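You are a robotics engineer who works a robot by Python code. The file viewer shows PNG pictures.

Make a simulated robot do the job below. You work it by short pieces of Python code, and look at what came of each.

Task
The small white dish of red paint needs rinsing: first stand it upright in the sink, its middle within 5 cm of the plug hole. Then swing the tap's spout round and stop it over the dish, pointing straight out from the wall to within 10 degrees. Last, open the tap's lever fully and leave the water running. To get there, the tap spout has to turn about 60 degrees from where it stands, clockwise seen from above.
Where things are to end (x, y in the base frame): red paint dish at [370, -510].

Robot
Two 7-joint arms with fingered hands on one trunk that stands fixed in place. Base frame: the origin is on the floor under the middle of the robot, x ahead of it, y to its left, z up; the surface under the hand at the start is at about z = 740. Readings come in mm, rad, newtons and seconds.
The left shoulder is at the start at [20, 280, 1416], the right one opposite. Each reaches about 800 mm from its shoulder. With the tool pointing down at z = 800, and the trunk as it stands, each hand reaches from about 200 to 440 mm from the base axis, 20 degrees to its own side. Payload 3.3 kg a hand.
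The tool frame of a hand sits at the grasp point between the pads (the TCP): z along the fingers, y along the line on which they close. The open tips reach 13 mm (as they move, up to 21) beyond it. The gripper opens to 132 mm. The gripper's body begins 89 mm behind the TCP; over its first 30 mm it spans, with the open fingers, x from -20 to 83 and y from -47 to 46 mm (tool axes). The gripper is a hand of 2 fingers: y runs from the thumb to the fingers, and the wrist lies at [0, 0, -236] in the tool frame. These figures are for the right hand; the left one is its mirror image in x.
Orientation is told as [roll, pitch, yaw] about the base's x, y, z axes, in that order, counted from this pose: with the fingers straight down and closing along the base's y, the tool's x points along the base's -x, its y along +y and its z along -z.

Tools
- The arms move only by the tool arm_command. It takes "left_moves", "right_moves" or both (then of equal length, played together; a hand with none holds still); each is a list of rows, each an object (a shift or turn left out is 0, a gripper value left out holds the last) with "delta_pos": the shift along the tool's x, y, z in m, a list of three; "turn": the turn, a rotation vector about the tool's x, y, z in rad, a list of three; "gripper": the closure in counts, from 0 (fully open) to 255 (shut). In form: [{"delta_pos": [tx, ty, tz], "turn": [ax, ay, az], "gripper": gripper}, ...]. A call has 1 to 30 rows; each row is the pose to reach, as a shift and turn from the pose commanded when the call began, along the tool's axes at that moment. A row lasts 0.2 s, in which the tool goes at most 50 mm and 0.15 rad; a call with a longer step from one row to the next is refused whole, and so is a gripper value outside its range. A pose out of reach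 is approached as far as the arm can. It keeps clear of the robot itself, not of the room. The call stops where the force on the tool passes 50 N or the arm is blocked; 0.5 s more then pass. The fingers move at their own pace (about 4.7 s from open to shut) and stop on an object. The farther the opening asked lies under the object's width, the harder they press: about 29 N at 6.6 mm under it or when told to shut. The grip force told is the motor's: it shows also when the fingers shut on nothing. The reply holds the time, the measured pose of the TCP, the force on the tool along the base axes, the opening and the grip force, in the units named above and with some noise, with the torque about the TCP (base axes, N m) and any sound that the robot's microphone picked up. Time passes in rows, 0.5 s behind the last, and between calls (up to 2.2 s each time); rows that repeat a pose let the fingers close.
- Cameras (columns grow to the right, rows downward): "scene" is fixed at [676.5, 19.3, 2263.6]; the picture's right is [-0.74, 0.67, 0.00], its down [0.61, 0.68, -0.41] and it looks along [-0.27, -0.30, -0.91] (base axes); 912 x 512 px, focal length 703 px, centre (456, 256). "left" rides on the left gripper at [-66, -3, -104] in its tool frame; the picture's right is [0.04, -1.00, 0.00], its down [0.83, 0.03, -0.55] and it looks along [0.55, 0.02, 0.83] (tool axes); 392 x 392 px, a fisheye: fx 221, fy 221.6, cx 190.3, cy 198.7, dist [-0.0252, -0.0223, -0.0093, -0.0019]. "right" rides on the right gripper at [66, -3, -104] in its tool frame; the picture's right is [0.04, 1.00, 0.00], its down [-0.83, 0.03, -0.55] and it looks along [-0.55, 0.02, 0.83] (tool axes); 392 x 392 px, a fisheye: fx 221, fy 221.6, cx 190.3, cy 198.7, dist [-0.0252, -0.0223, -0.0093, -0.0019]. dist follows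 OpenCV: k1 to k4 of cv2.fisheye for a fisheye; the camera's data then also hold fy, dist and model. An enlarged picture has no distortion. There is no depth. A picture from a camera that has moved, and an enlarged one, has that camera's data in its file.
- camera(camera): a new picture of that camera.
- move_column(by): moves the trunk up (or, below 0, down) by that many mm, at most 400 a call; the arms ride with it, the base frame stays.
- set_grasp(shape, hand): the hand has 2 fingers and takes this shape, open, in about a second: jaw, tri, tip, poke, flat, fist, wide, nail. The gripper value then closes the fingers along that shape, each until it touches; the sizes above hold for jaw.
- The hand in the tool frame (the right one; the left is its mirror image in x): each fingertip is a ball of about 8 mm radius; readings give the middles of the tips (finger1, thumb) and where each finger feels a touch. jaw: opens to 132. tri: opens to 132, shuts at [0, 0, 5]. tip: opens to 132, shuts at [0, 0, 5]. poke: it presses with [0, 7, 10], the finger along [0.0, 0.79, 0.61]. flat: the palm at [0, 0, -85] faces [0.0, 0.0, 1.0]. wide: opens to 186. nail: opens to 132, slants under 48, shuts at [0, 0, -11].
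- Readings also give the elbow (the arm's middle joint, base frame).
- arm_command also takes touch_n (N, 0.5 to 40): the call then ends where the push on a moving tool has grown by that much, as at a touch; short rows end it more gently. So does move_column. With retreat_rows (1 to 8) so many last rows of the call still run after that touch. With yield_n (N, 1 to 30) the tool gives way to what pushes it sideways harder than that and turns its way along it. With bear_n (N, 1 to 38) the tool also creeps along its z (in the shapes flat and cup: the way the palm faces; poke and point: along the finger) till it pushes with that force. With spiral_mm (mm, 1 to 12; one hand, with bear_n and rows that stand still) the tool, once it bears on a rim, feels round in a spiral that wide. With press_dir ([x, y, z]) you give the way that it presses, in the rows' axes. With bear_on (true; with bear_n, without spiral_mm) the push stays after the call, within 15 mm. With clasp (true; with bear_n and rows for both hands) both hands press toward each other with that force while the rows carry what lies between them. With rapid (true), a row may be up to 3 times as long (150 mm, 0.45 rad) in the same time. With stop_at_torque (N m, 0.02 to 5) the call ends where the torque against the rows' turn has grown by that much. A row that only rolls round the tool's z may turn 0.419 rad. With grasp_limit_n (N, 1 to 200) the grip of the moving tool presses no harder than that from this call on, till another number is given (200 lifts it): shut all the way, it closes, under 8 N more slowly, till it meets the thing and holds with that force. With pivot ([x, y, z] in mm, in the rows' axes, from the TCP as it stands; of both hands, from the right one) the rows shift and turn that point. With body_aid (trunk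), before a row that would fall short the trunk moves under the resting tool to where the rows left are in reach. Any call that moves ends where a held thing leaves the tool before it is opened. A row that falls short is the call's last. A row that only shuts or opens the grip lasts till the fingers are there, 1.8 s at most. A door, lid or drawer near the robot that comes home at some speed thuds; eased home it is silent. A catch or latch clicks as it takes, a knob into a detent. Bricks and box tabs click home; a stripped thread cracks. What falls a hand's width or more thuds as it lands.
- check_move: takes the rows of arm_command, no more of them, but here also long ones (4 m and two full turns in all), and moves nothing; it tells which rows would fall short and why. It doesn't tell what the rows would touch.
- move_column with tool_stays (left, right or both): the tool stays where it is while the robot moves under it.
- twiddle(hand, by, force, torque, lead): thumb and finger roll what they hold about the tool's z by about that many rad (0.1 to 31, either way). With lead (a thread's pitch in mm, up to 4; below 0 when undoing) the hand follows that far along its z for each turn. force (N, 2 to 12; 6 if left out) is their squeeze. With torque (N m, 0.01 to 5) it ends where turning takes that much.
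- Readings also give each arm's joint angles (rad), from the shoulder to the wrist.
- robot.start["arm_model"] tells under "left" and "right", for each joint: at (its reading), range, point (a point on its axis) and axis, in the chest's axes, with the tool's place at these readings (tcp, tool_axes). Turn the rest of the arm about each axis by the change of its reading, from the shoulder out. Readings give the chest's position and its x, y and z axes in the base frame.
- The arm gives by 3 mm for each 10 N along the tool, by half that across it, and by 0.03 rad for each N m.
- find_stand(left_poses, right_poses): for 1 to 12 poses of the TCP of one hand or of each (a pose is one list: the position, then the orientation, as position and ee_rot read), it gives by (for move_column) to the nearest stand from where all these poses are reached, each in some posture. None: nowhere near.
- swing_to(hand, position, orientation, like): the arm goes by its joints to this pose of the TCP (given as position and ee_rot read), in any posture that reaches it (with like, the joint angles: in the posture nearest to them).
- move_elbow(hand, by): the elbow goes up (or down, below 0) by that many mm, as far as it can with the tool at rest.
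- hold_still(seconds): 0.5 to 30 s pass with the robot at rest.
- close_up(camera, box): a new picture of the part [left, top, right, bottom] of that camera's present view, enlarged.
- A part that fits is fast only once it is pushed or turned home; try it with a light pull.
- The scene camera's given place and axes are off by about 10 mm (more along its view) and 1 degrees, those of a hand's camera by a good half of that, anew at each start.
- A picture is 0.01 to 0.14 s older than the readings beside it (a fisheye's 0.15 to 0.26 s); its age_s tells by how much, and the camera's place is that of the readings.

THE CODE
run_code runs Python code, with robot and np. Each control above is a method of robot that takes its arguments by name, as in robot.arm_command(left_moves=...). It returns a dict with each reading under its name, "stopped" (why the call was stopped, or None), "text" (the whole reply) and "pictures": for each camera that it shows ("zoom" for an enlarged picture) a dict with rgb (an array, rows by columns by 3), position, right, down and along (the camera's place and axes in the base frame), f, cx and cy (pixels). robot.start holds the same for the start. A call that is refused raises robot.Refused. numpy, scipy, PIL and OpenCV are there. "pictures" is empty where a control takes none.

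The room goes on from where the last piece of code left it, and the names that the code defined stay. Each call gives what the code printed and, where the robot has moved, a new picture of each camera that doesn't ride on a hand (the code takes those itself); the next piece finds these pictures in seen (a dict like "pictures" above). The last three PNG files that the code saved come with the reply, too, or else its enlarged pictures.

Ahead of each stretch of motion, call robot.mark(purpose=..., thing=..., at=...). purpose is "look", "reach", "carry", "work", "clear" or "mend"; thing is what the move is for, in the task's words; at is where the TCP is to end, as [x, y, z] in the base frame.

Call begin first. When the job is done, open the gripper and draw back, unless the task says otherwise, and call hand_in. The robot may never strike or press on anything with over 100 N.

Request:
begin()

```text
The code runs in /workdir/runs/start0.
clock: 0.0
left_position: [281.0, -50.0, 1452.6]
left_ee_rot: [0.001, 0.003, 0.001]
left_contact_force: [-0.6, -0.3, -0.2]
left_moment: [0.03, -0.03, 0.01]
left_width: 132.0
left_finger_force: 0.0
left_shape: jaw
left_fingertips: [[-0.2, 74.5, 5.9], [-0.3, -74.9, 5.1]]
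left_joint angles: [2.878, -0.361, -2.208, 1.145, -0.41, 1.548, -1.0]
left_elbow: [106.3, 156.4, 1667.3]
right_position: [338.2, -362.0, 1311.9]
right_ee_rot: [0.001, 0.002, 0.002]
right_contact_force: [-0.3, -0.1, -0.4]
right_moment: [-0.02, 0.03, -0.02]
right_width: 132.0
right_finger_force: 0.1
right_shape: jaw
right_fingertips: [[0.2, 74.2, 5.7], [-0.3, -74.1, 5.2]]
right_joint angles: [-0.377, 2.494, 0.592, 1.927, -1.21, 0.768, 0.962]
right_elbow: [129.7, -443.2, 1632.2]
trunk travel left (down, up): [-697.0, 64.0]
chest position: [4.0, -2.7, 1415.9]
chest axes: [[1.0, 0.0004, -0.0032], [-0.0004, 1.0, 0.002], [0.0032, -0.002, 1.0]]
at 0 s; pictures: scene
```

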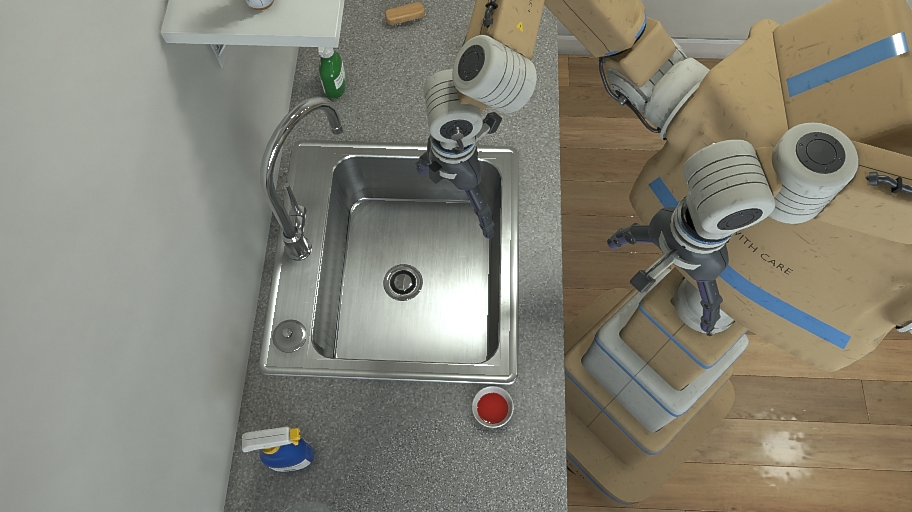

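```python
import json
from PIL import Image
print(robot.start.keys())
P=robot.start['pictures']['scene']
print({k:v for k,v in P.items() if k!='rgb'})
print(robot.start['arm_model'])
def ray(P,u,v):
    d=np.array(P['along'])+np.array(P['right'])*(u-P['cx'])/P['f']+np.array(P['down'])*(v-P['cy'])/P['f']
    return np.array(P['position']),d/np.linalg.norm(d)
def atz(P,u,v,z):
    o,d=ray(P,u,v); return o+d*(z-o[2])/d[2]
for z in (900,740,700,600):
    print(z,atz(P,403,282,z),atz(P,492,408,z),atz(P,297,250,z))
a=robot.close_up(camera='scene',box=[240,80,390,280]); Image.fromarray(a['pictures']['zoom']['rgb']).save('a.png'); Ztap=a['pictures']['zoom']
print({k:v for k,v in Ztap.items() if k!='rgb'},Ztap['rgb'].shape)
a=robot.close_up(camera='scene',box=[440,365,545,450]); Image.fromarray(a['pictures']['zoom']['rgb']).save('b.png'); Zdish=a['pictures']['zoom']
a=robot.close_up(camera='scene',box=[240,120,580,400]); Image.fromarray(a['pictures']['zoom']['rgb']).save('c.png'); Zsink=a['pictures']['zoom']
```

```text
dict_keys(['stopped', 'text', 'clock', 'left_position', 'left_ee_rot', 'left_contact_force', 'left_moment', 'left_width', 'left_finger_force', 'left_shape', 'left_fingertips', 'left_joint angles', 'left_elbow', 'right_position', 'right_ee_rot', 'right_contact_force', 'right_moment', 'right_width', 'right_finger_force', 'right_shape', 'right_fingertips', 'right_joint angles', 'right_elbow', 'trunk travel left (down, up)', 'chest position', 'chest axes', 'pictures', 'arm_model'])
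{'position': array([ 676.5,   19.3, 2263.6]), 'right': array([-0.7403,  0.6722,  0.    ]), 'down': array([ 0.6139,  0.6761, -0.4073]), 'along': array([-0.2738, -0.3016, -0.9133]), 'f': 703.4, 'cx': 456.0, 'cy': 256.0, 'age_s': 0.107}
{'left': {'at': [2.87718, -0.36041, -2.20819, 1.14563, -0.41015, 1.54881, -1.00042], 'range': [[-1.15192, 2.96706], [-0.40143, 2.56563], [-2.56563, 2.56563], [0.03491, 2.51327], [-1.46608, 1.46608], [-2.00713, 2.00713], [-3.00197, 3.00197]], 'point': [[16.4, 217.0, 0.5], [16.4, 283.1, 0.4], [37.6, 252.5, 79.4], [101.1, 159.6, 251.7], [211.8, -5.1, 277.0], [271.4, -43.3, 275.9], [271.6, -43.4, 220.9]], 'axis': [[0.0, -1.0, 0.002], [-0.9659, 0.0005, 0.2589], [-0.2422, 0.3509, -0.9046], [0.8306, 0.5569, -0.0064], [-0.0138, 0.009, -0.9999], [0.5397, 0.8419, 0.0002], [-0.0048, 0.0028, 1.0]], 'slides': [False, False, False, False, False, False, False], 'tcp': [272.5, -44.0, 39.5], 'tool_axes': [[-1.0, -0.0003, -0.0048], [-0.0003, 1.0, -0.0028], [0.0048, -0.0028, -1.0]]}, 'right': {'at': [-0.37786, 2.49355, 0.59167, 1.92737, -1.21039, 0.76847, 0.96203], 'range': [[-1.15192, 2.96706], [-0.40143, 2.56563], [-2.56563, 2.56563], [0.03491, 2.51327], [-1.46608, 1.46608], [-2.00713, 2.00713], [-3.00197, 3.00197]], 'point': [[16.4, -211.3, 1.4], [16.4, -277.3, 1.5], [41.9, -329.9, 66.4], [126.9, -440.1, 218.1], [289.5, -327.5, 188.0], [330.1, -355.8, 137.4], [330.3, -355.9, 82.4]], 'axis': [[0.0, -1.0, 0.002], [-0.9304, 0.0008, 0.3665], [0.2922, -0.6021, 0.743], [-0.3353, 0.6631, 0.6692], [0.5865, -0.409, 0.6991], [0.5717, 0.8205, 0.0004], [0.0048, -0.0029, -1.0]], 'slides': [False, False, False, False, False, False, False], 'tcp': [331.2, -356.5, -98.9], 'tool_axes': [[-1.0, -0.0002, -0.0048], [-0.0002, 1.0, -0.0029], [0.0048, -0.0029, -1.0]]}}
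900 [ 389.59571214 -461.38814966  900.        ] [ 432.6967569 -145.6099047  900.       ] [ 509.09651965 -669.09698658  900.        ]
740 [ 355.93137798 -517.79039662  740.        ] [ 404.08974686 -164.95984952  740.        ] [ 489.45398749 -749.87105364  740.        ]
700 [ 347.51529444 -531.89095835  700.        ] [ 396.93799434 -169.79733572  700.        ] [ 484.54335445 -770.06457041  700.        ]
600 [ 326.47508559 -567.1423627   600.        ] [ 379.05861307 -181.89105123  600.        ] [ 472.26677185 -820.54836233  600.        ]
{'position': array([ 676.5,   19.3, 2263.6]), 'right': array([-0.7403,  0.6722,  0.    ]), 'down': array([ 0.6139,  0.6761, -0.4073]), 'along': array([-0.2738, -0.3016, -0.9133]), 'f': 1800.6, 'cx': 817.0, 'cy': 450.6, 'age_s': 0.107} (512, 912, 3)
at 0 s; pictures: a.png, b.png, c.png
```

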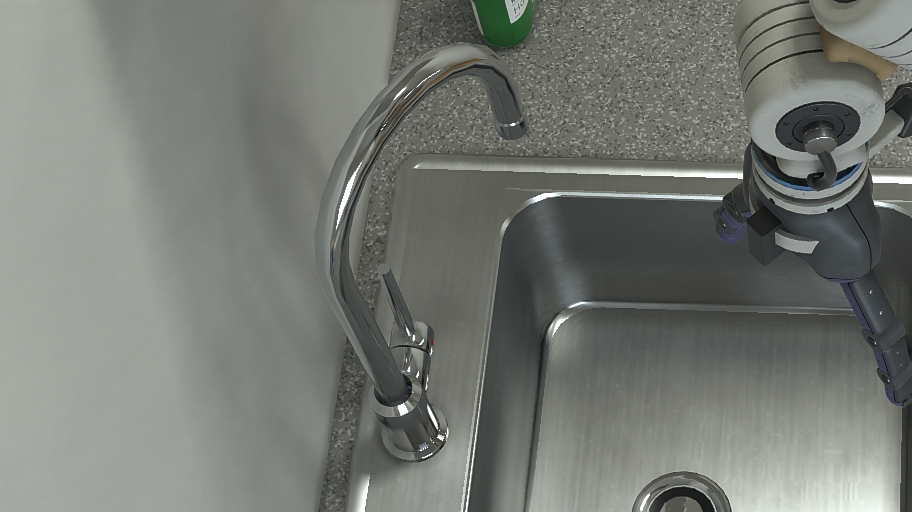

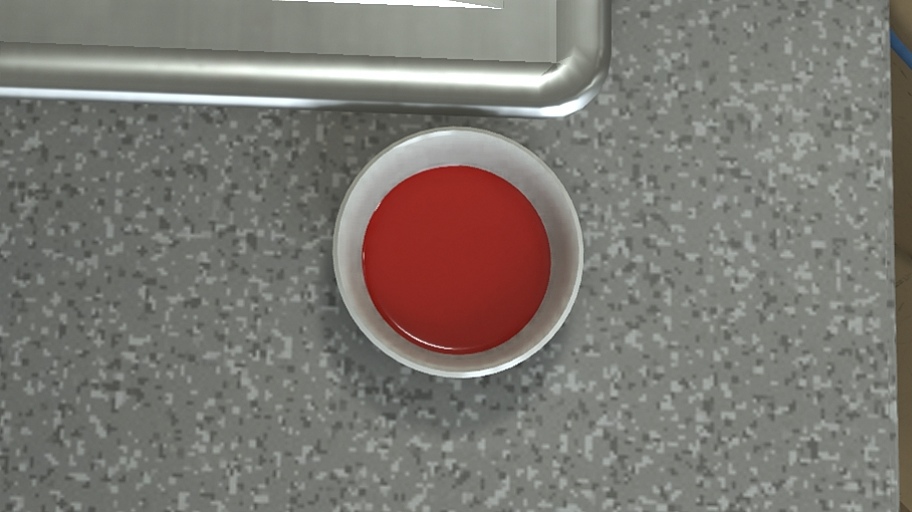

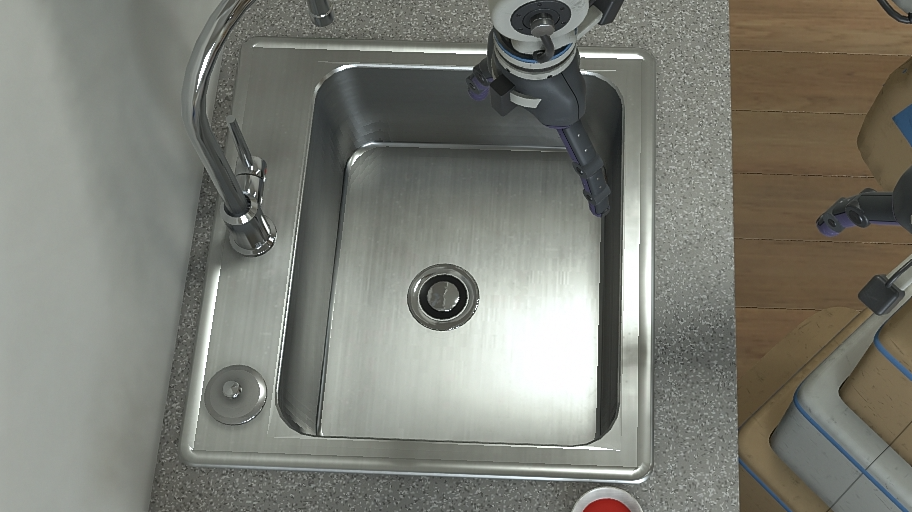

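```python
def grab(c):
    return robot.camera(camera=c)['pictures'][c]
R0=grab('right');L0=grab('left')
for n,p in (('a',R0),('b',L0)):
    print({k:v for k,v in p.items() if k!='rgb'})
    Image.fromarray(p['rgb']).resize((1176,1176),Image.LANCZOS).save(n+'.png')
a=robot.close_up(camera='scene',box=[260,175,340,270]); Image.fromarray(a['pictures']['zoom']['rgb']).save('c.png'); Zlev=a['pictures']['zoom']
```

```text
{'position': array([ 272. , -362.8, 1417.8]), 'right': array([-4.170e-02,  9.991e-01,  2.000e-04]), 'down': array([0.8319, 0.0346, 0.5539]), 'along': array([ 0.5533,  0.0233, -0.8326]), 'f': 221.0, 'cx': 190.3, 'cy': 198.7, 'fy': 221.6, 'dist': array([-0.0252, -0.0223, -0.0093, -0.0019]), 'model': 'fisheye', 'age_s': 0.231}
{'position': array([ 347.2,  -52.8, 1555.9]), 'right': array([-0.0397, -0.9992, -0.0016]), 'down': array([-0.8325,  0.0322,  0.5531]), 'along': array([-0.5527,  0.0232, -0.8331]), 'f': 221.0, 'cx': 190.3, 'cy': 198.7, 'fy': 221.6, 'dist': array([-0.0252, -0.0223, -0.0093, -0.0019]), 'model': 'fisheye', 'age_s': 0.229}
at 0 s; pictures: a.png, b.png, c.png
```

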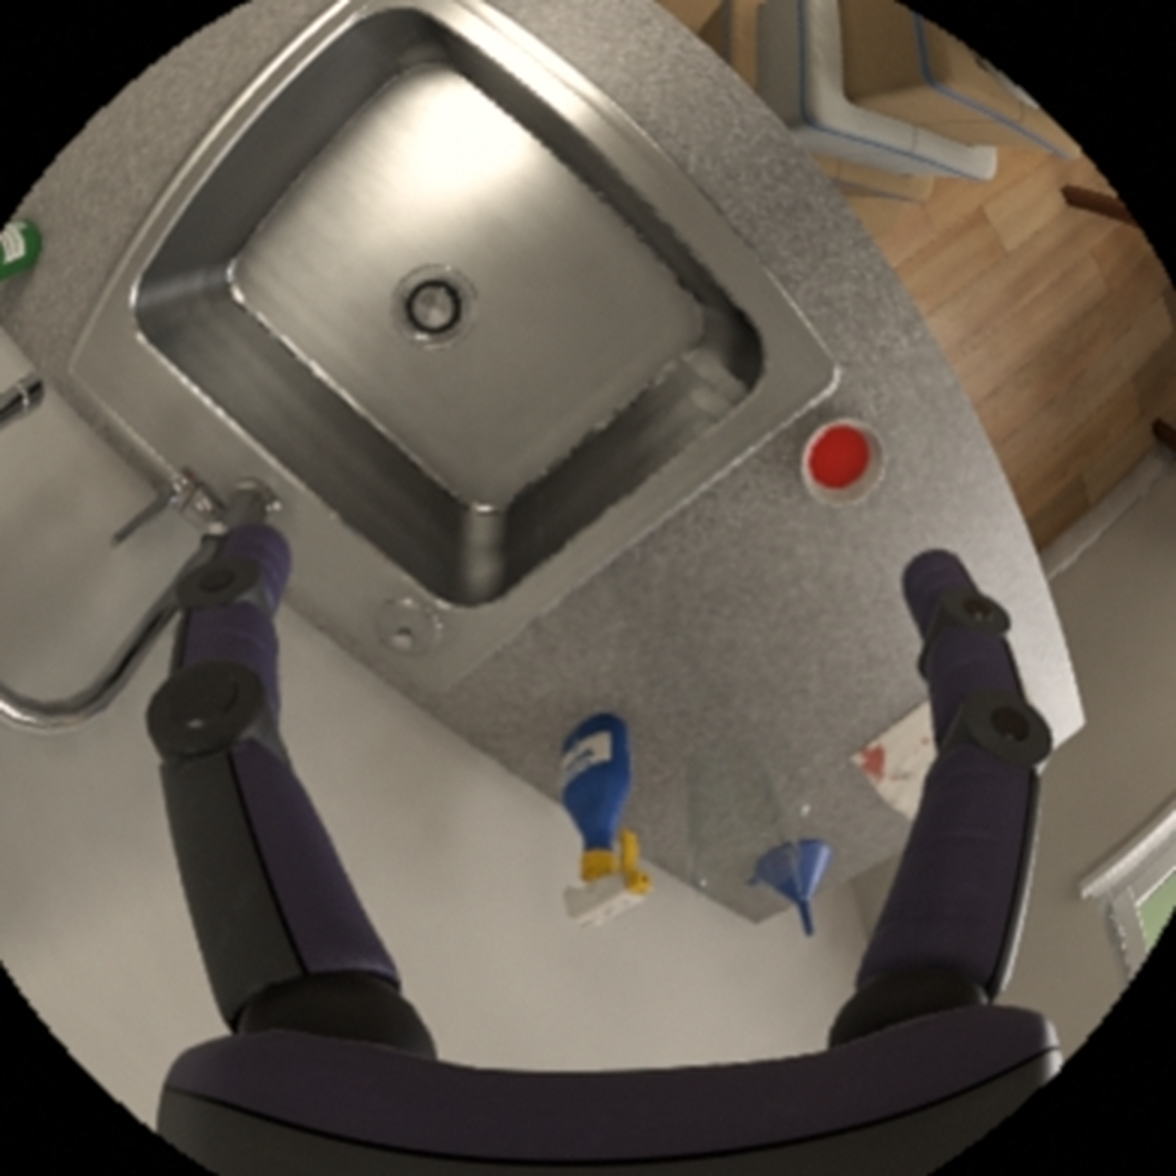

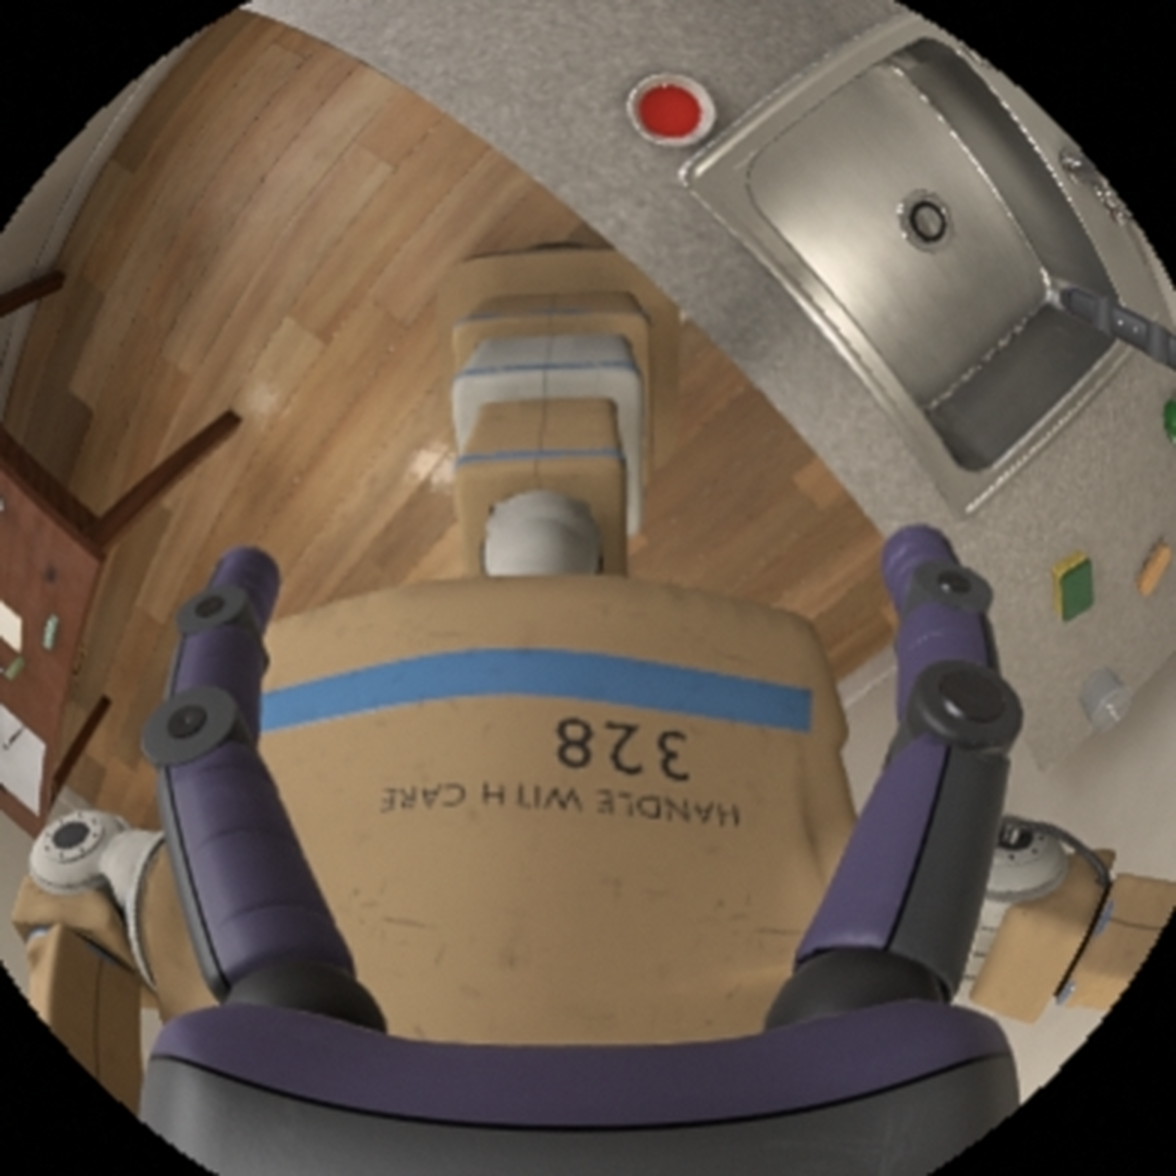

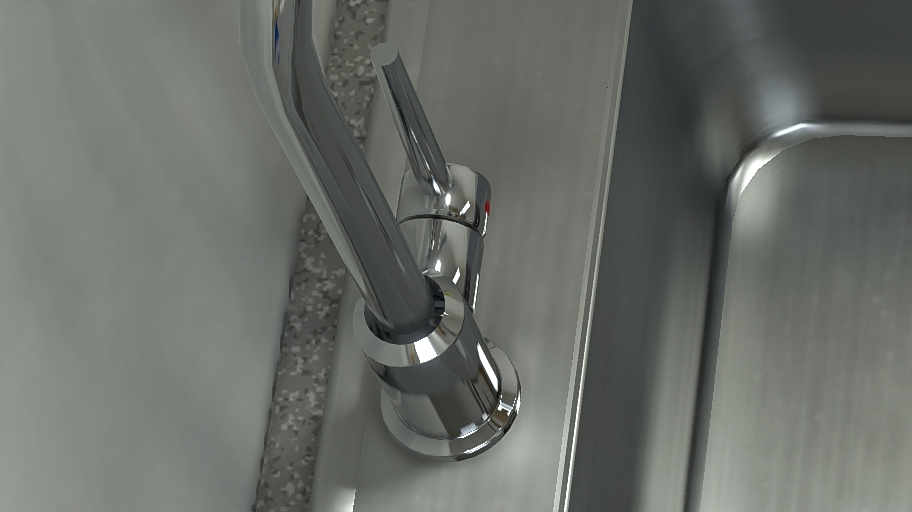

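```python
import cv2
from scipy.spatial.transform import Rotation as Rot
def ray(P,u,v):
    if P.get('model')=='fisheye':
        K=np.array([[P['f'],0,P['cx']],[0,P['fy'],P['cy']],[0,0,1.]])
        x,y=cv2.fisheye.undistortPoints(np.array([[[u,v]]],float),K,np.array(P['dist']))[0,0]
    else:
        x=(u-P['cx'])/P['f'];y=(v-P['cy'])/P.get('fy',P['f'])
    d=np.array(P['along'])+np.array(P['right'])*x+np.array(P['down'])*y
    return np.array(P['position']),d/np.linalg.norm(d)
def proj(P,X):
    X=np.atleast_2d(X)-np.array(P['position'])
    c=np.stack([X@np.array(P['right']),X@np.array(P['down']),X@np.array(P['along'])],1)
    if P.get('model')=='fisheye':
        r=np.hypot(c[:,0],c[:,1]);th=np.arctan2(r,c[:,2]);k=P['dist']
        td=th*(1+k[0]*th**2+k[1]*th**4+k[2]*th**6+k[3]*th**8)
        return np.stack([P['cx']+P['f']*td*c[:,0]/r,P['cy']+P['fy']*td*c[:,1]/r],1)
    return np.stack([P['cx']+P['f']*c[:,0]/c[:,2],P['cy']+P.get('fy',P['f'])*c[:,1]/c[:,2]],1)
def tri(obs):
    A=np.zeros((3,3));b=np.zeros(3);rs=[]
    for p,u,v in obs:
        o,d=ray(p,u,v);M=np.eye(3)-np.outer(d,d);A+=M;b+=M@o;rs.append((o,M))
    X=np.linalg.solve(A,b)
    return X.round(1),[round(float(np.linalg.norm(M@(X-o))),1) for o,M in rs]
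def s3(u,v): return ((u+.5)/3-.5,(v+.5)/3-.5)
S0=P
print('drain',tri([(S0,403,282),(R0,*s3(433,306)),(L0,*s3(926,221))]))
print('dish rim',tri([(Zdish,458,252),(R0,*s3(843,461)),(L0,*s3(671,109))]))
print('paint',tri([(Zdish,457,260),(R0,*s3(838,457)),(L0,*s3(669,111))]))
print('sink corner',tri([(S0,516,383),(R0,*s3(840,378)),(L0,*s3(682,177))]))
print('plug',tri([(S0,289,335),(R0,*s3(408,624))]))
print('lever tip',tri([(Zlev,385,54),(R0,*s3(116,541))]))
print('spout tip',tri([(Ztap,512,130),(R0,*s3(40,391))]))
def zoom(c,box,n=None):
    z=robot.close_up(camera=c,box=box)['pictures']['zoom']
    if n: Image.fromarray(z['rgb']).resize((z['rgb'].shape[1]*(2 if c!='scene' else 1),z['rgb'].shape[0]*(2 if c!='scene' else 1)),Image.LANCZOS).save(n+'.png')
    return z
ZR1=zoom('right',[20,130,110,220],'a')
ZR2=zoom('right',[250,120,315,185],'b')
ZL2=zoom('left',[193,7,258,72],'c')
for z in (ZR1,ZR2,ZL2): print({k:v for k,v in z.items() if k!='rgb'},z['rgb'].shape)
```

```text
drain (array([ 368.7, -494.1,  785.8]), [7.6, 4.0, 6.6])
dish rim (array([ 443. , -140.4,  957.5]), [3.0, 2.4, 4.6])
paint (array([ 443.2, -140.3,  946.8]), [3.2, 2.0, 4.1])
sink corner (array([ 377.5, -148.6,  941.7]), [5.8, 2.3, 4.5])
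plug (array([ 635. , -507.8,  930.8]), [7.7, 7.7])
lever tip (array([ 465.7, -694.8, 1073.8]), [9.9, 9.9])
spout tip (array([ 331.5, -703.3, 1112.3]), [11.2, 11.2])
{'position': array([ 272. , -362.8, 1417.8]), 'right': array([-4.170e-02,  9.991e-01,  2.000e-04]), 'down': array([0.8319, 0.0346, 0.5539]), 'along': array([ 0.5533,  0.0233, -0.8326]), 'f': 562.4, 'cx': 607.4, 'cy': 282.2, 'age_s': 0.231} (392, 392, 3)
{'position': array([ 272. , -362.8, 1417.8]), 'right': array([-4.170e-02,  9.991e-01,  2.000e-04]), 'down': array([0.8319, 0.0346, 0.5539]), 'along': array([ 0.5533,  0.0233, -0.8326]), 'f': 969.7, 'cx': -269.7, 'cy': 434.8, 'age_s': 0.231} (392, 392, 3)
{'position': array([ 347.2,  -52.8, 1555.9]), 'right': array([-0.0397, -0.9992, -0.0016]), 'down': array([-0.8325,  0.0322,  0.5531]), 'along': array([-0.5527,  0.0232, -0.8331]), 'f': 545.5, 'cx': 59.5, 'cy': 747.8, 'age_s': 0.229} (392, 392, 3)
at 0 s; pictures: a.png, b.png, c.png
```

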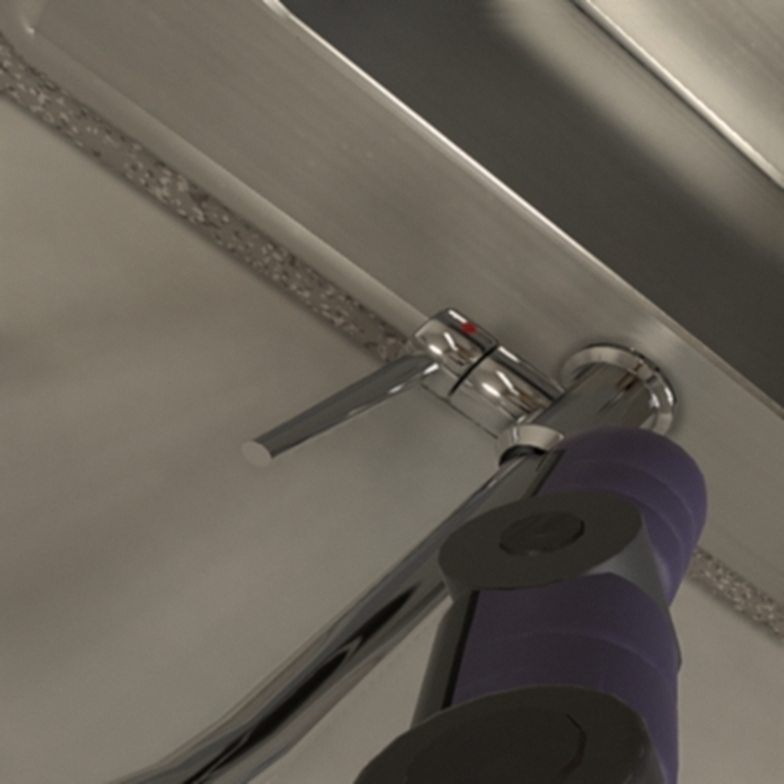

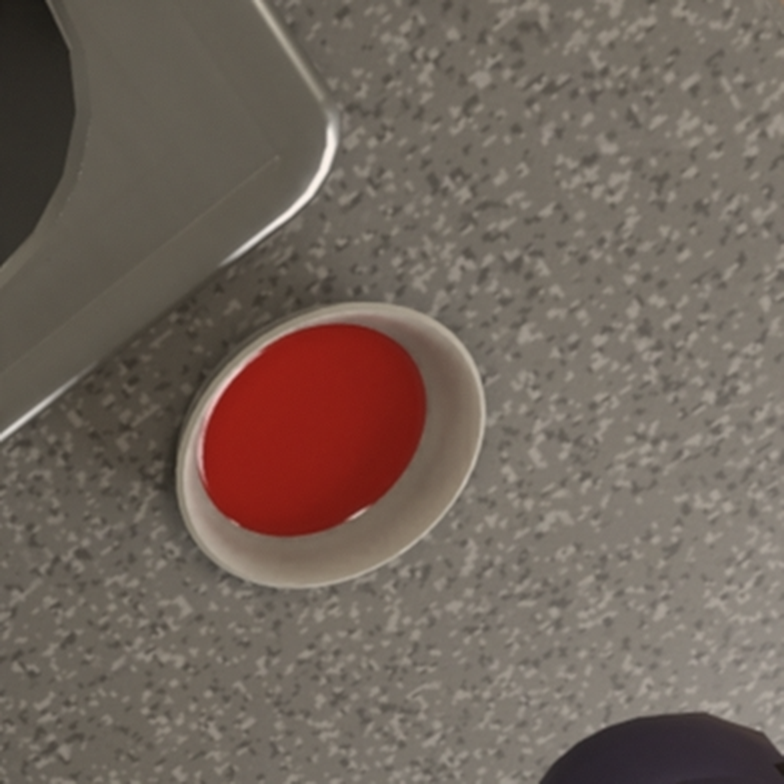

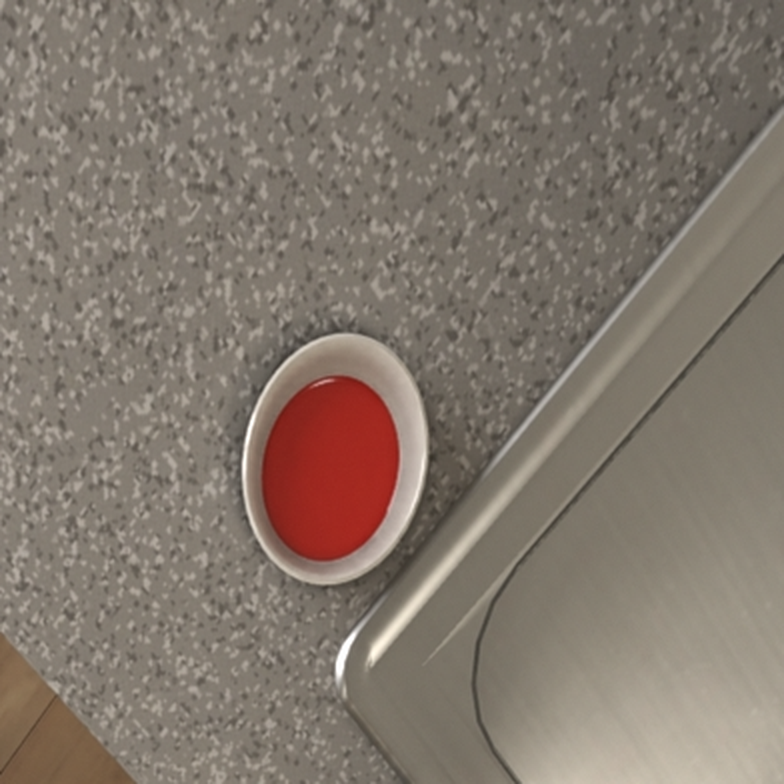

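```python
import time
t=time.time()
def tiles(c,boxes): return [zoom(c,b) for b in boxes]
TS=tiles('scene',[[x,y,x+178,y+100] for x in (230,400) for y in (0,100,200,300,400)])
TR=tiles('right',[[x,y,x+70,y+70] for x,y in [(150,190),(215,170),(215,230),(280,130),(250,70),(200,10),(230,120),(10,70),(45,20),(100,190),(110,65)]])
TL=tiles('left',[[x,y,x+60,y+60] for x,y in [(130,0),(180,0),(180,40),(230,0),(230,80),(270,120),(320,170),(330,140),(280,45),(330,40)]])
print(time.time()-t)
def ortho(p,z,x0=-100,x1=900,y0=-900,y1=200,s=1.0):
    xs=np.arange(x0,x1,s);ys=np.arange(y0,y1,s)
    X,Y=np.meshgrid(xs,ys)
    pts=np.stack([X.ravel(),Y.ravel(),np.full(X.size,z)],1)
    uv=proj(p,pts).astype(np.float32)
    uv[(pts-p['position'])@p['along']<=0]=-10
    im=cv2.remap(p['rgb'],uv[:,0].reshape(X.shape),uv[:,1].reshape(X.shape),cv2.INTER_LINEAR)
    m=((uv[:,0]>1)&(uv[:,0]<p['rgb'].shape[1]-2)&(uv[:,1]>1)&(uv[:,1]<p['rgb'].shape[0]-2)).reshape(X.shape)
    return im,m
def mosaic(T,z,**k):
    out=None
    for p in T:
        im,m=ortho(p,z,**k)
        if out is None: out=np.zeros_like(im)
        out[m]=im[m]
    return out
MS=mosaic(TS,920);MR=mosaic(TR,920);ML=mosaic(TL,920)
for n,m in zip('abc',(MS,MR,ML)): Image.fromarray(m[::-1]).save(n+'.png')
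```

```text
21.01637864112854
at 0 s; pictures: a.png, b.png, c.png
```

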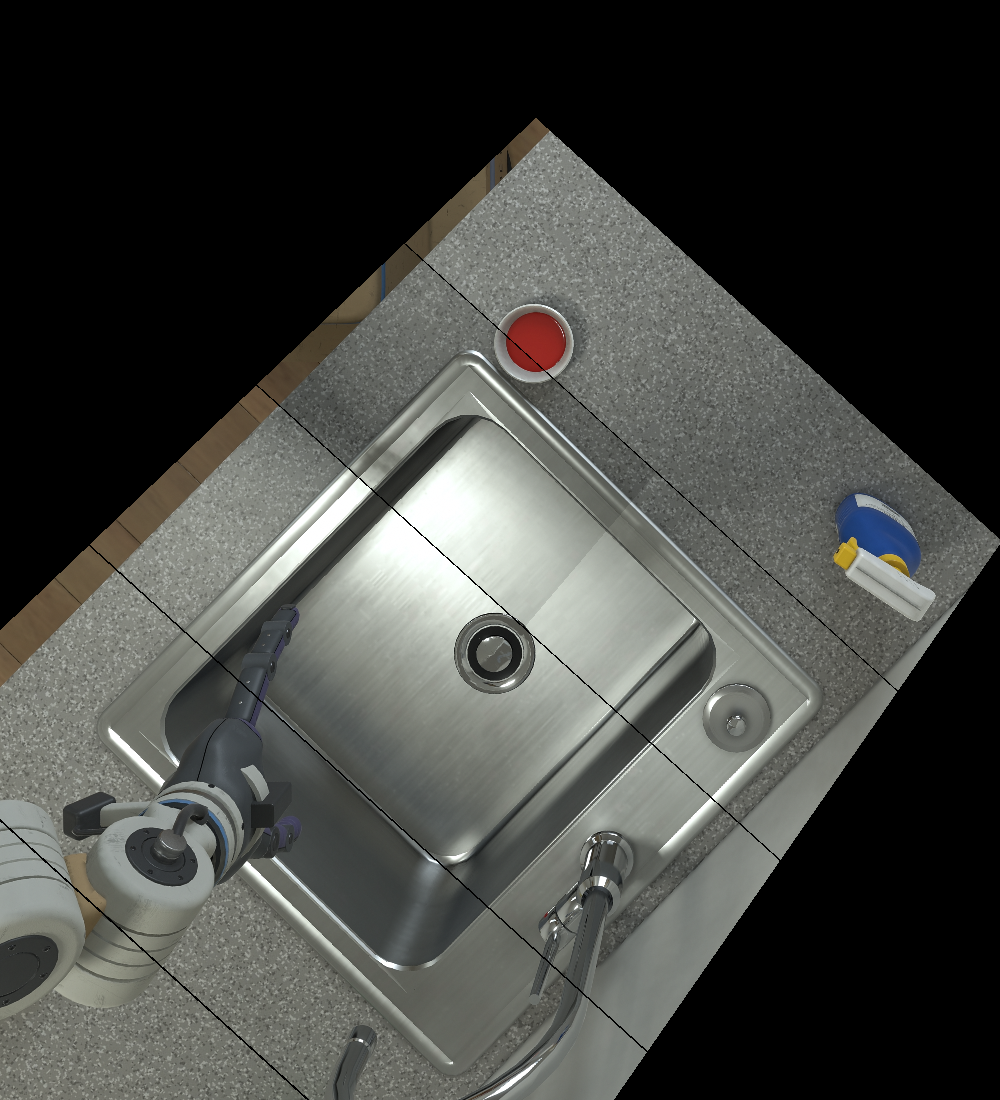

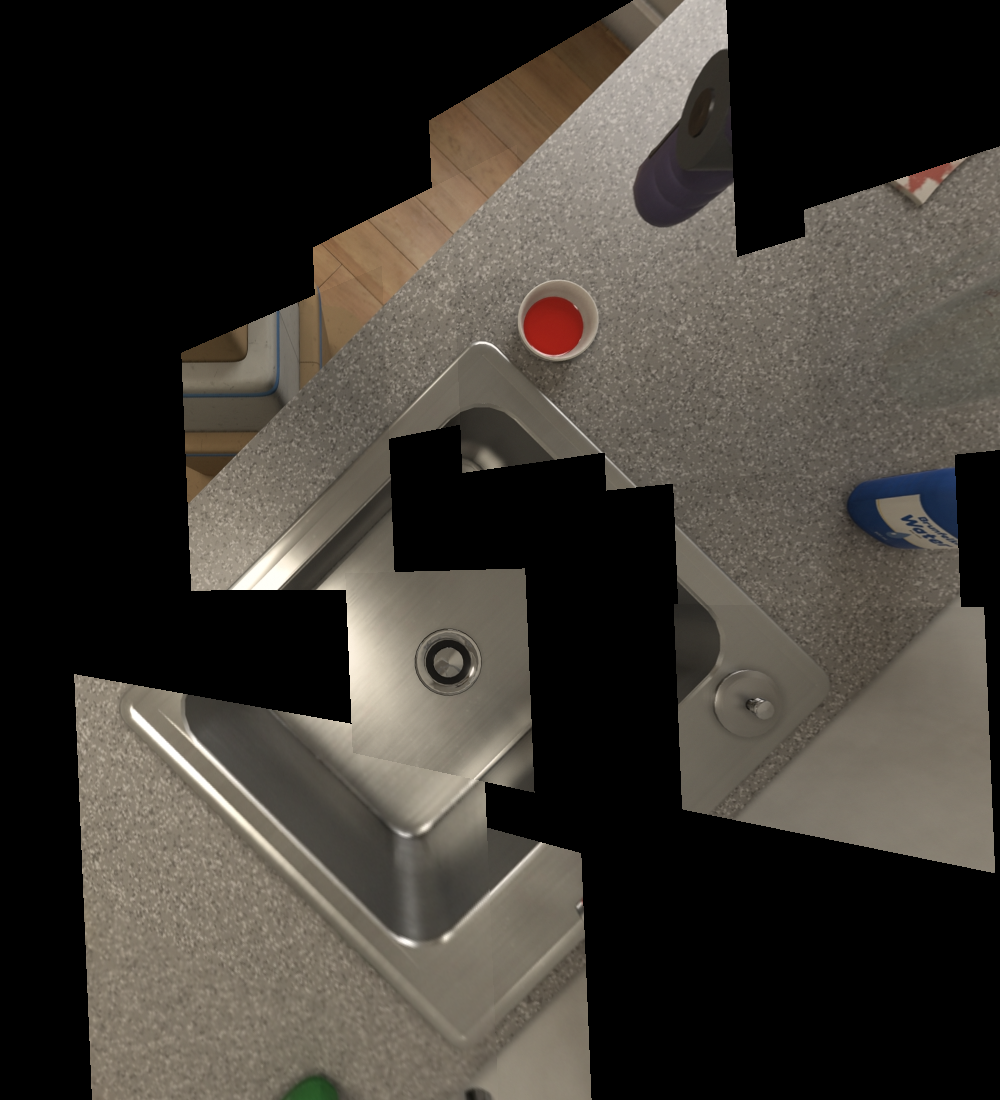

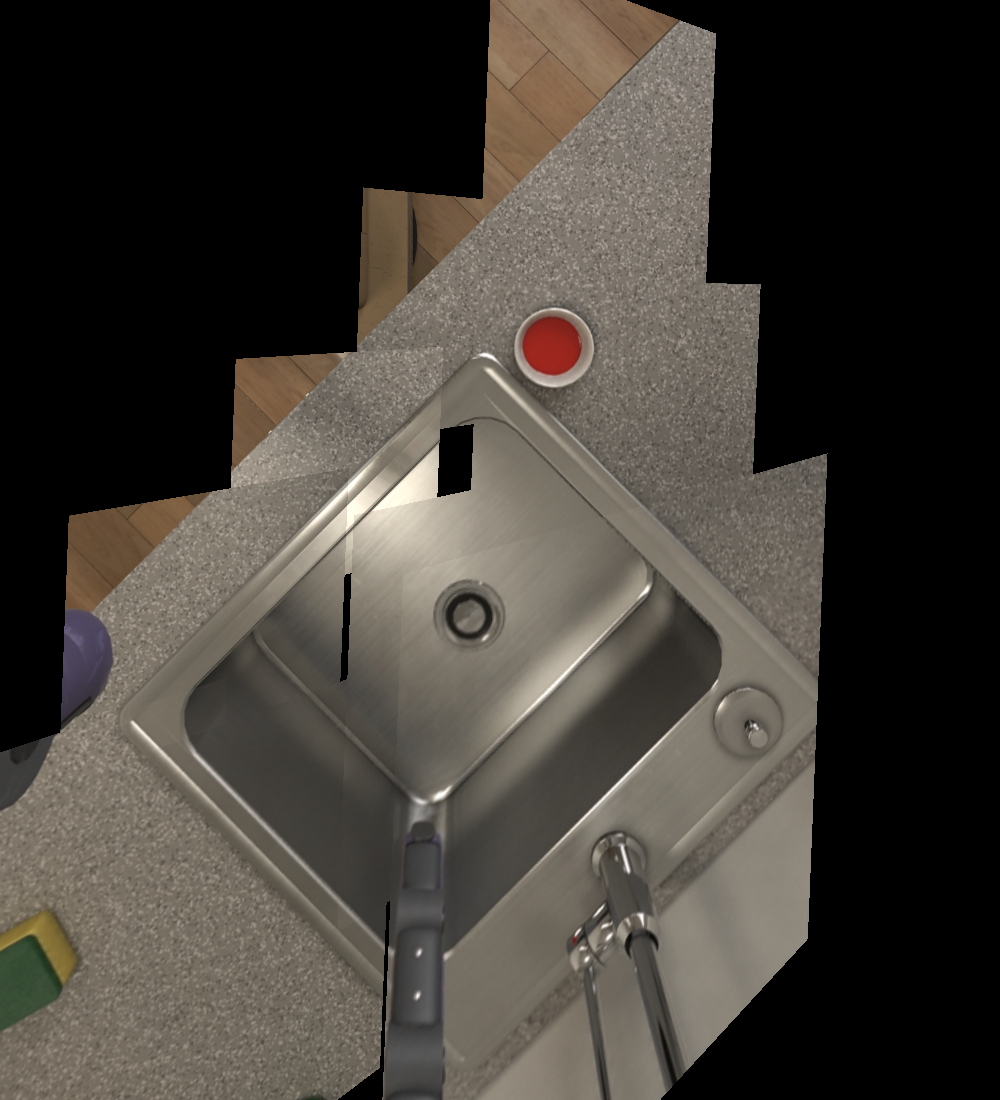

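```python
from scipy.optimize import least_squares
def hp(m):
    g=cv2.cvtColor(m,cv2.COLOR_RGB2GRAY).astype(np.float32)
    return cv2.GaussianBlur(g,(0,0),0.9)-cv2.GaussianBlur(g,(0,0),5)
def match(A,B,x0=-100,y0=-900,h=18,S=40,step=30,thr=0.6):
    a,b=hp(A),hp(B);out=[]
    for r in range(h+S,A.shape[0]-h-S,step):
        for c in range(h+S,A.shape[1]-h-S,step):
            pa=A[r-h:r+h+1,c-h:c+h+1]
            if (pa.sum(2)==0).any(): continue
            t=a[r-h:r+h+1,c-h:c+h+1]
            if t.std()<2 or np.abs(t).max()>6*t.std(): continue
            gx,gy=np.gradient(t);ev=np.linalg.eigvalsh(np.cov(gx.ravel(),gy.ravel()))
            if ev[0]/ev[1]<0.5: continue
            res=cv2.matchTemplate(b[r-h-S:r+h+S+1,c-h-S:c+h+S+1],t,cv2.TM_CCOEFF_NORMED)
            _,mx,_,(j,i)=cv2.minMaxLoc(res)
            if mx<thr or min(i,j)==0 or max(i,j)==2*S: continue
            di=0.5*(res[i-1,j]-res[i+1,j])/(res[i-1,j]-2*mx+res[i+1,j]);dj=0.5*(res[i,j-1]-res[i,j+1])/(res[i,j-1]-2*mx+res[i,j+1])
            out.append((x0+c,y0+r,x0+c+j+dj-S,y0+r+i+di-S,mx))
    out=np.array(out)
    H,inl=cv2.findHomography(out[:,:2],out[:,2:4],cv2.RANSAC,1.5)
    print(len(out),inl.sum())
    return out[inl.ravel()>0]
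mSR=match(MS,MR);mSL=match(MS,ML);mRL=match(MR,ML)
cams={'S':S0,'R':R0,'L':L0}
def corr(p,x):
    q=dict(p);Rm=Rot.from_rotvec(x[3:6]).as_matrix()
    q['position']=p['position']+x[:3]
    for k in('right','down','along'): q[k]=Rm@p[k]
    return q
def replane(p,x,xy,z):
    d=np.c_[xy,np.full(len(xy),920.)]-p['position'];d=Rot.from_rotvec(x[3:6]).apply(d);o=p['position']+x[:3]
    return (o+d*((z-o[2])/d[:,2:3]))[:,:2]
def res(x):
    X={'S':x[0:6],'R':x[6:12],'L':x[12:18]};z=x[18];r=[]
    for m,a,b in((mSR,'S','R'),(mSL,'S','L'),(mRL,'R','L')):
        r.append(((replane(cams[a],X[a],m[:,:2],z)-replane(cams[b],X[b],m[:,2:4],z))/1.0).ravel())
    r+= [x[0:3]/10,x[3:6]/0.012,x[6:9]/4,x[9:12]/0.007,x[12:15]/4,x[15:18]/0.007]
    return np.concatenate(r)
x0=np.zeros(19);x0[18]=920
so=least_squares(res,x0,x_scale=[1,1,1,.001,.001,.001]*3+[1]);xc=so.x
np.set_printoptions(suppress=True,precision=4,linewidth=160)
print(xc[:18].reshape(3,6),xc[18],np.sqrt((so.fun[:-18]**2).mean()))
print(np.sqrt(np.diag(np.linalg.inv(so.jac.T@so.jac))))
cS=lambda p:corr(p,xc[0:6]);cR=lambda p:corr(p,xc[6:12]);cL=lambda p:corr(p,xc[12:18])
def s2(u,v): return ((u+.5)/2-.5,(v+.5)/2-.5)
print('drain',tri([(cS(Zsink),443.5,297),(cR(R0),*s3(433,306)),(cL(L0),*s3(926,221))]))
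print('dish rim',tri([(cS(Zdish),458,252),(cR(ZR2),*s2(331,445)),(cL(ZL2),*s2(336,459))]))
print('paint',tri([(cS(Zdish),457,260),(cR(ZR2),*s2(314,430)),(cL(ZL2),*s2(331,468))]))
print('lever tip',tri([(cS(Zlev),385,54),(cR(ZR1),*s2(256,453))]))
print('red dot',tri([(cS(Zlev),488,208),(cR(ZR1),*s2(468,328))]))
print('spout tip',tri([(cS(Ztap),512,130),(cR(R0),*s3(40,391))]))
```

```text
119 108
103 97
162 154
[[ -5.0056   0.8269 -11.8799   0.0017  -0.0108  -0.0038]
 [ -0.8697  -3.8575  -0.9417  -0.0063   0.0064  -0.0012]
 [  1.6706   3.7252   2.8425   0.0092   0.0093   0.0021]] 910.9037280014633 0.11044410161640734
[4.5647 4.0332 7.2948 0.0015 0.0014 0.0044 2.9067 3.2181 2.991  0.0008 0.0008 0.0044 2.8054 3.0418 2.7351 0.0009 0.0008 0.0044 6.6152]
drain (array([ 368.9, -509.3,  731.1]), [1.6, 0.9, 2.1])
dish rim (array([ 447.4, -136.6,  933.9]), [0.3, 1.7, 1.8])
paint (array([ 447.2, -136.5,  921.9]), [0.3, 1.1, 1.2])
lever tip (array([ 468. , -696.8, 1067.8]), [0.2, 0.2])
red dot (array([ 461.8, -679.1,  964. ]), [0.2, 0.2])
spout tip (array([ 333.2, -700.6, 1109.4]), [1.1, 1.1])
at 0 s; pictures: none, as the robot has not moved
```

```python
def fitrim(views,c0,r0,z0):
    obs=[]
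    for p in views:
        g=cv2.GaussianBlur(cv2.cvtColor(p['rgb'],cv2.COLOR_RGB2GRAY).astype(np.float32),(0,0),0.8)
        for a in np.linspace(0,2*np.pi,72,endpoint=False):
            rr=np.arange(r0-4,r0+4,0.1)
            uv=proj(p,np.c_[c0[0]+rr*np.cos(a),c0[1]+rr*np.sin(a),np.full(len(rr),z0)]).astype(np.float32)
            from scipy.ndimage import map_coordinates,gaussian_filter1d
            v=map_coordinates(g,[uv[:,1],uv[:,0]],order=1);dv=gaussian_filter1d(v,2,order=1);i=dv.argmin()
            obs.append((p,uv[i]))
    O=np.array([ray(p,*uv)[0] for p,uv in obs]);D=np.array([ray(p,*uv)[1] for p,uv in obs])
    def f(x):
        X=O+D*((x[2]-O[:,2])/D[:,2])[:,None]
        return np.hypot(X[:,0]-x[0],X[:,1]-x[1])-x[3]
    s=least_squares(f,[*c0,z0,r0],loss='cauchy',f_scale=0.3);print(s.x,np.median(abs(s.fun)));return s.x
V=[cS(Zdish),cR(ZR2),cL(ZL2)]
rim=fitrim(V,(447.4,-136.6),38,936)
ZL3=zoom('left',[335,35,392,92],'a')
ZR3=zoom('right',[0,110,100,270],'b')
ZS3=zoom('scene',[255,85,365,165],'c')
for z in (ZL3,ZR3,ZS3): print({k:v for k,v in z.items() if k in('f','cx','cy')},z['rgb'].shape)
```

```text
[ 447.2311 -136.6334  934.5504   38.8705] 0.09866750647436007
{'f': 264.3, 'cx': -175.0, 'cy': 566.5} (392, 392, 3)
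{'f': 330.8, 'cx': 507.5, 'cy': 222.6} (392, 392, 3)
{'f': 4501.5, 'cx': 1390.4, 'cy': 1094.4} (512, 912, 3)
at 0 s; pictures: a.png, b.png, c.png
```

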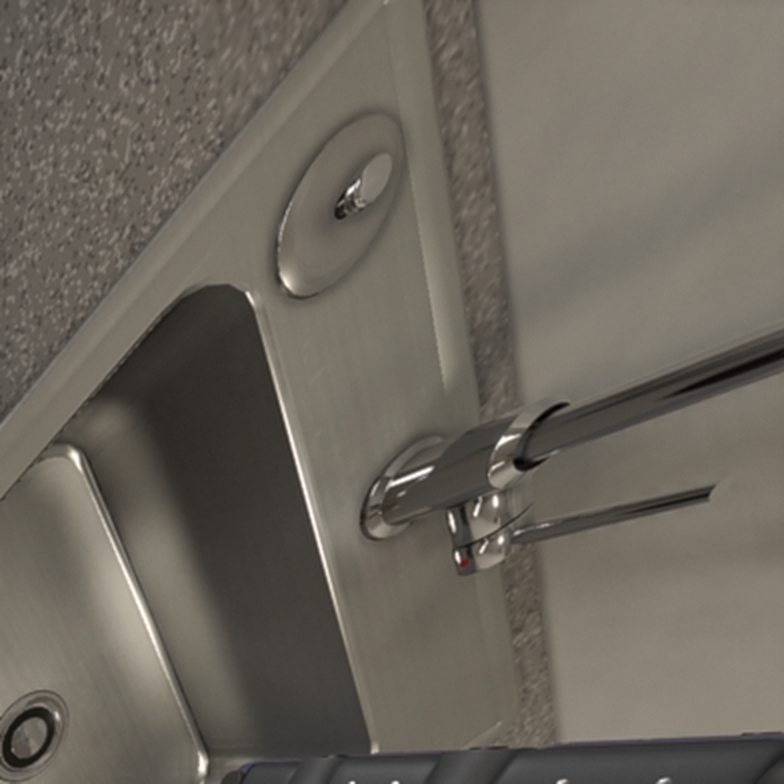

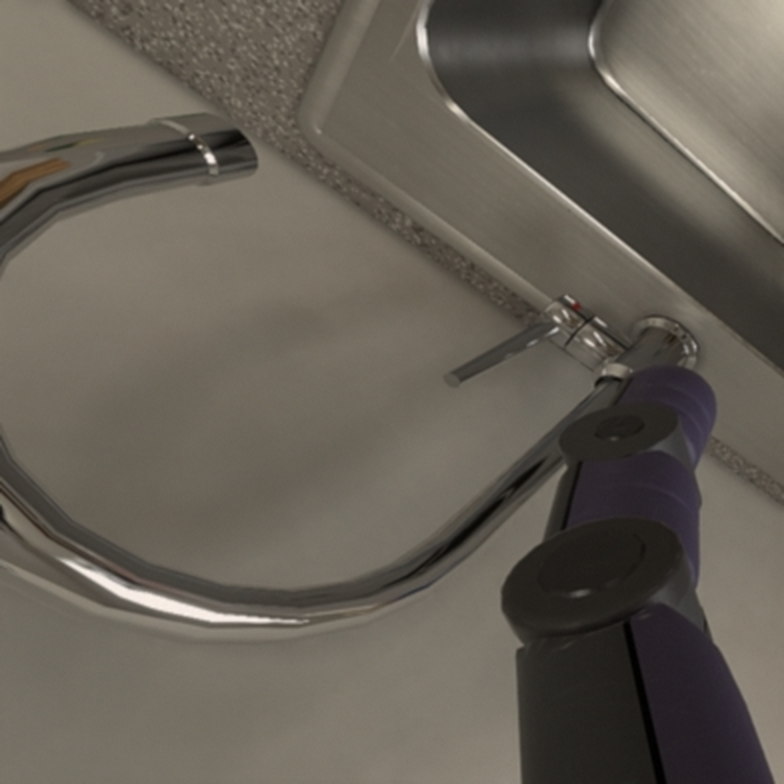

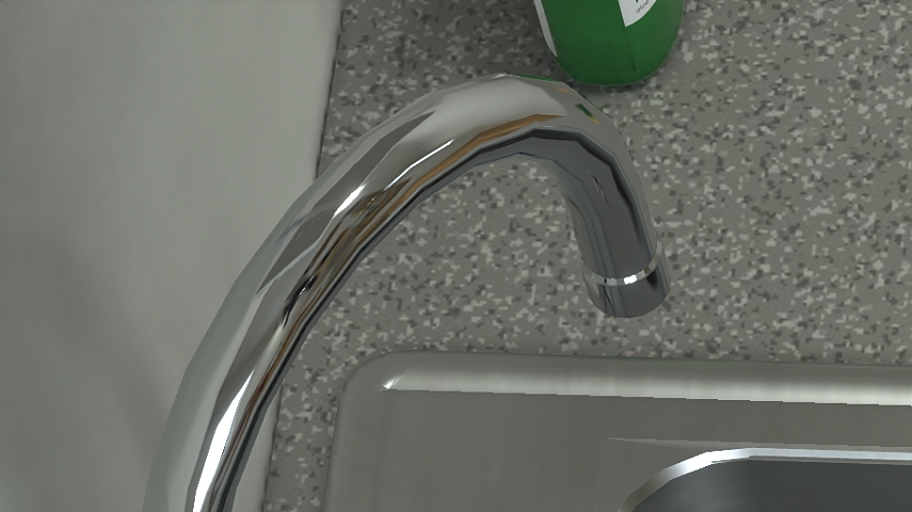

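```python
ZC=xc[18]
print('ring',tri([(cS(ZS3),621,251),(cR(ZR3),*s2(183,150))]))
print('lever tip',tri([(cS(Zlev),385,54),(cR(ZR1),*s2(256,453)),(cL(ZL3),*s2(724,488))]))
print('lever root',tri([(cS(Zlev),434,183),(cR(ZR1),*s2(428,363)),(cL(ZL3),*s2(512,538))]))
print('base',tri([(cS(Zlev),451,396),(cR(ZR1),*s2(619,392)),(cL(ZL3),*s2(408,488))]))
print('collar',tri([(cS(Zlev),405,305),(cL(ZL3),*s2(541,436))]))
print('base at',atz(cS(Zlev),451,396,ZC+5))
# counter edge & wall
e1=atz(cS(Zsink),729,5,ZC);e2=atz(cS(Zsink),739,505,ZC);print(e1,e2,np.degrees(np.arctan2(*(e2-e1)[[1,0]])))
w1=atz(cS(ZS3),342,3,ZC);w2=atz(cS(Zlev),256,508,ZC);w3=atz(cS(Zsink),150,505,ZC);print(w1,w2,w3,np.degrees(np.arctan2(*(w3-w1)[[1,0]])))
for uv in [(314,100),(278,400),(355,65),(590,71),(623,120),(620,400),(580,446),(320,437)]: print(uv,atz(cS(Zsink),*uv,ZC+2))
for uv in [(345,180),(323,400),(380,147),(560,152),(601,250),(598,420)]: print(uv,atz(cS(Zsink),*uv,735))
ZS4=zoom('scene',[140,0,440,150],'a')
```

```text
ring (array([ 331.2, -700.7, 1131.2]), [0.1, 0.1])
lever tip (array([ 467.9, -696.4, 1068.9]), [0.5, 0.5, 0.7])
lever root (array([ 472.6, -694.1,  974.7]), [1.2, 1.2, 1.3])
base (array([ 514.2, -650.9,  915.1]), [0.6, 1.7, 1.9])
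collar (array([ 514.7, -650.3,  994.7]), [1.1, 1.1])
base at [ 514.4321 -649.8686  915.9037]
[-110.4618 -501.6986  910.9037] [328.1158 -60.882  910.9037] 45.14588008459397
[ 272.0202 -995.4773  910.9037] [ 597.631  -665.5403  910.9037] [ 782.6358 -478.0487  910.9037] 45.379704966231635
(314, 100) [ 352.448  -743.3021  912.9037]
(278, 400) [ 613.4902 -476.9463  912.9037]
(355, 65) [ 285.4782 -747.8373  912.9037]
(590, 71) [  81.967  -548.548   912.9037]
(623, 120) [  99.528  -472.9119  912.9037]
(620, 400) [ 341.2003 -226.7407  912.9037]
(580, 446) [ 407.7457 -218.9089  912.9037]
(320, 437) [ 605.6255 -413.9973  912.9037]
(345, 180) [ 355.5021 -721.8148  735.    ]
(323, 400) [ 565.1272 -505.6401  735.    ]
(380, 147) [ 290.1474 -728.4311  735.    ]
(560, 152) [ 118.7688 -560.2342  735.    ]
(601, 250) [ 176.5726 -420.3039  735.    ]
(598, 420) [ 334.4803 -259.444   735.    ]
at 0 s; pictures: a.png
```

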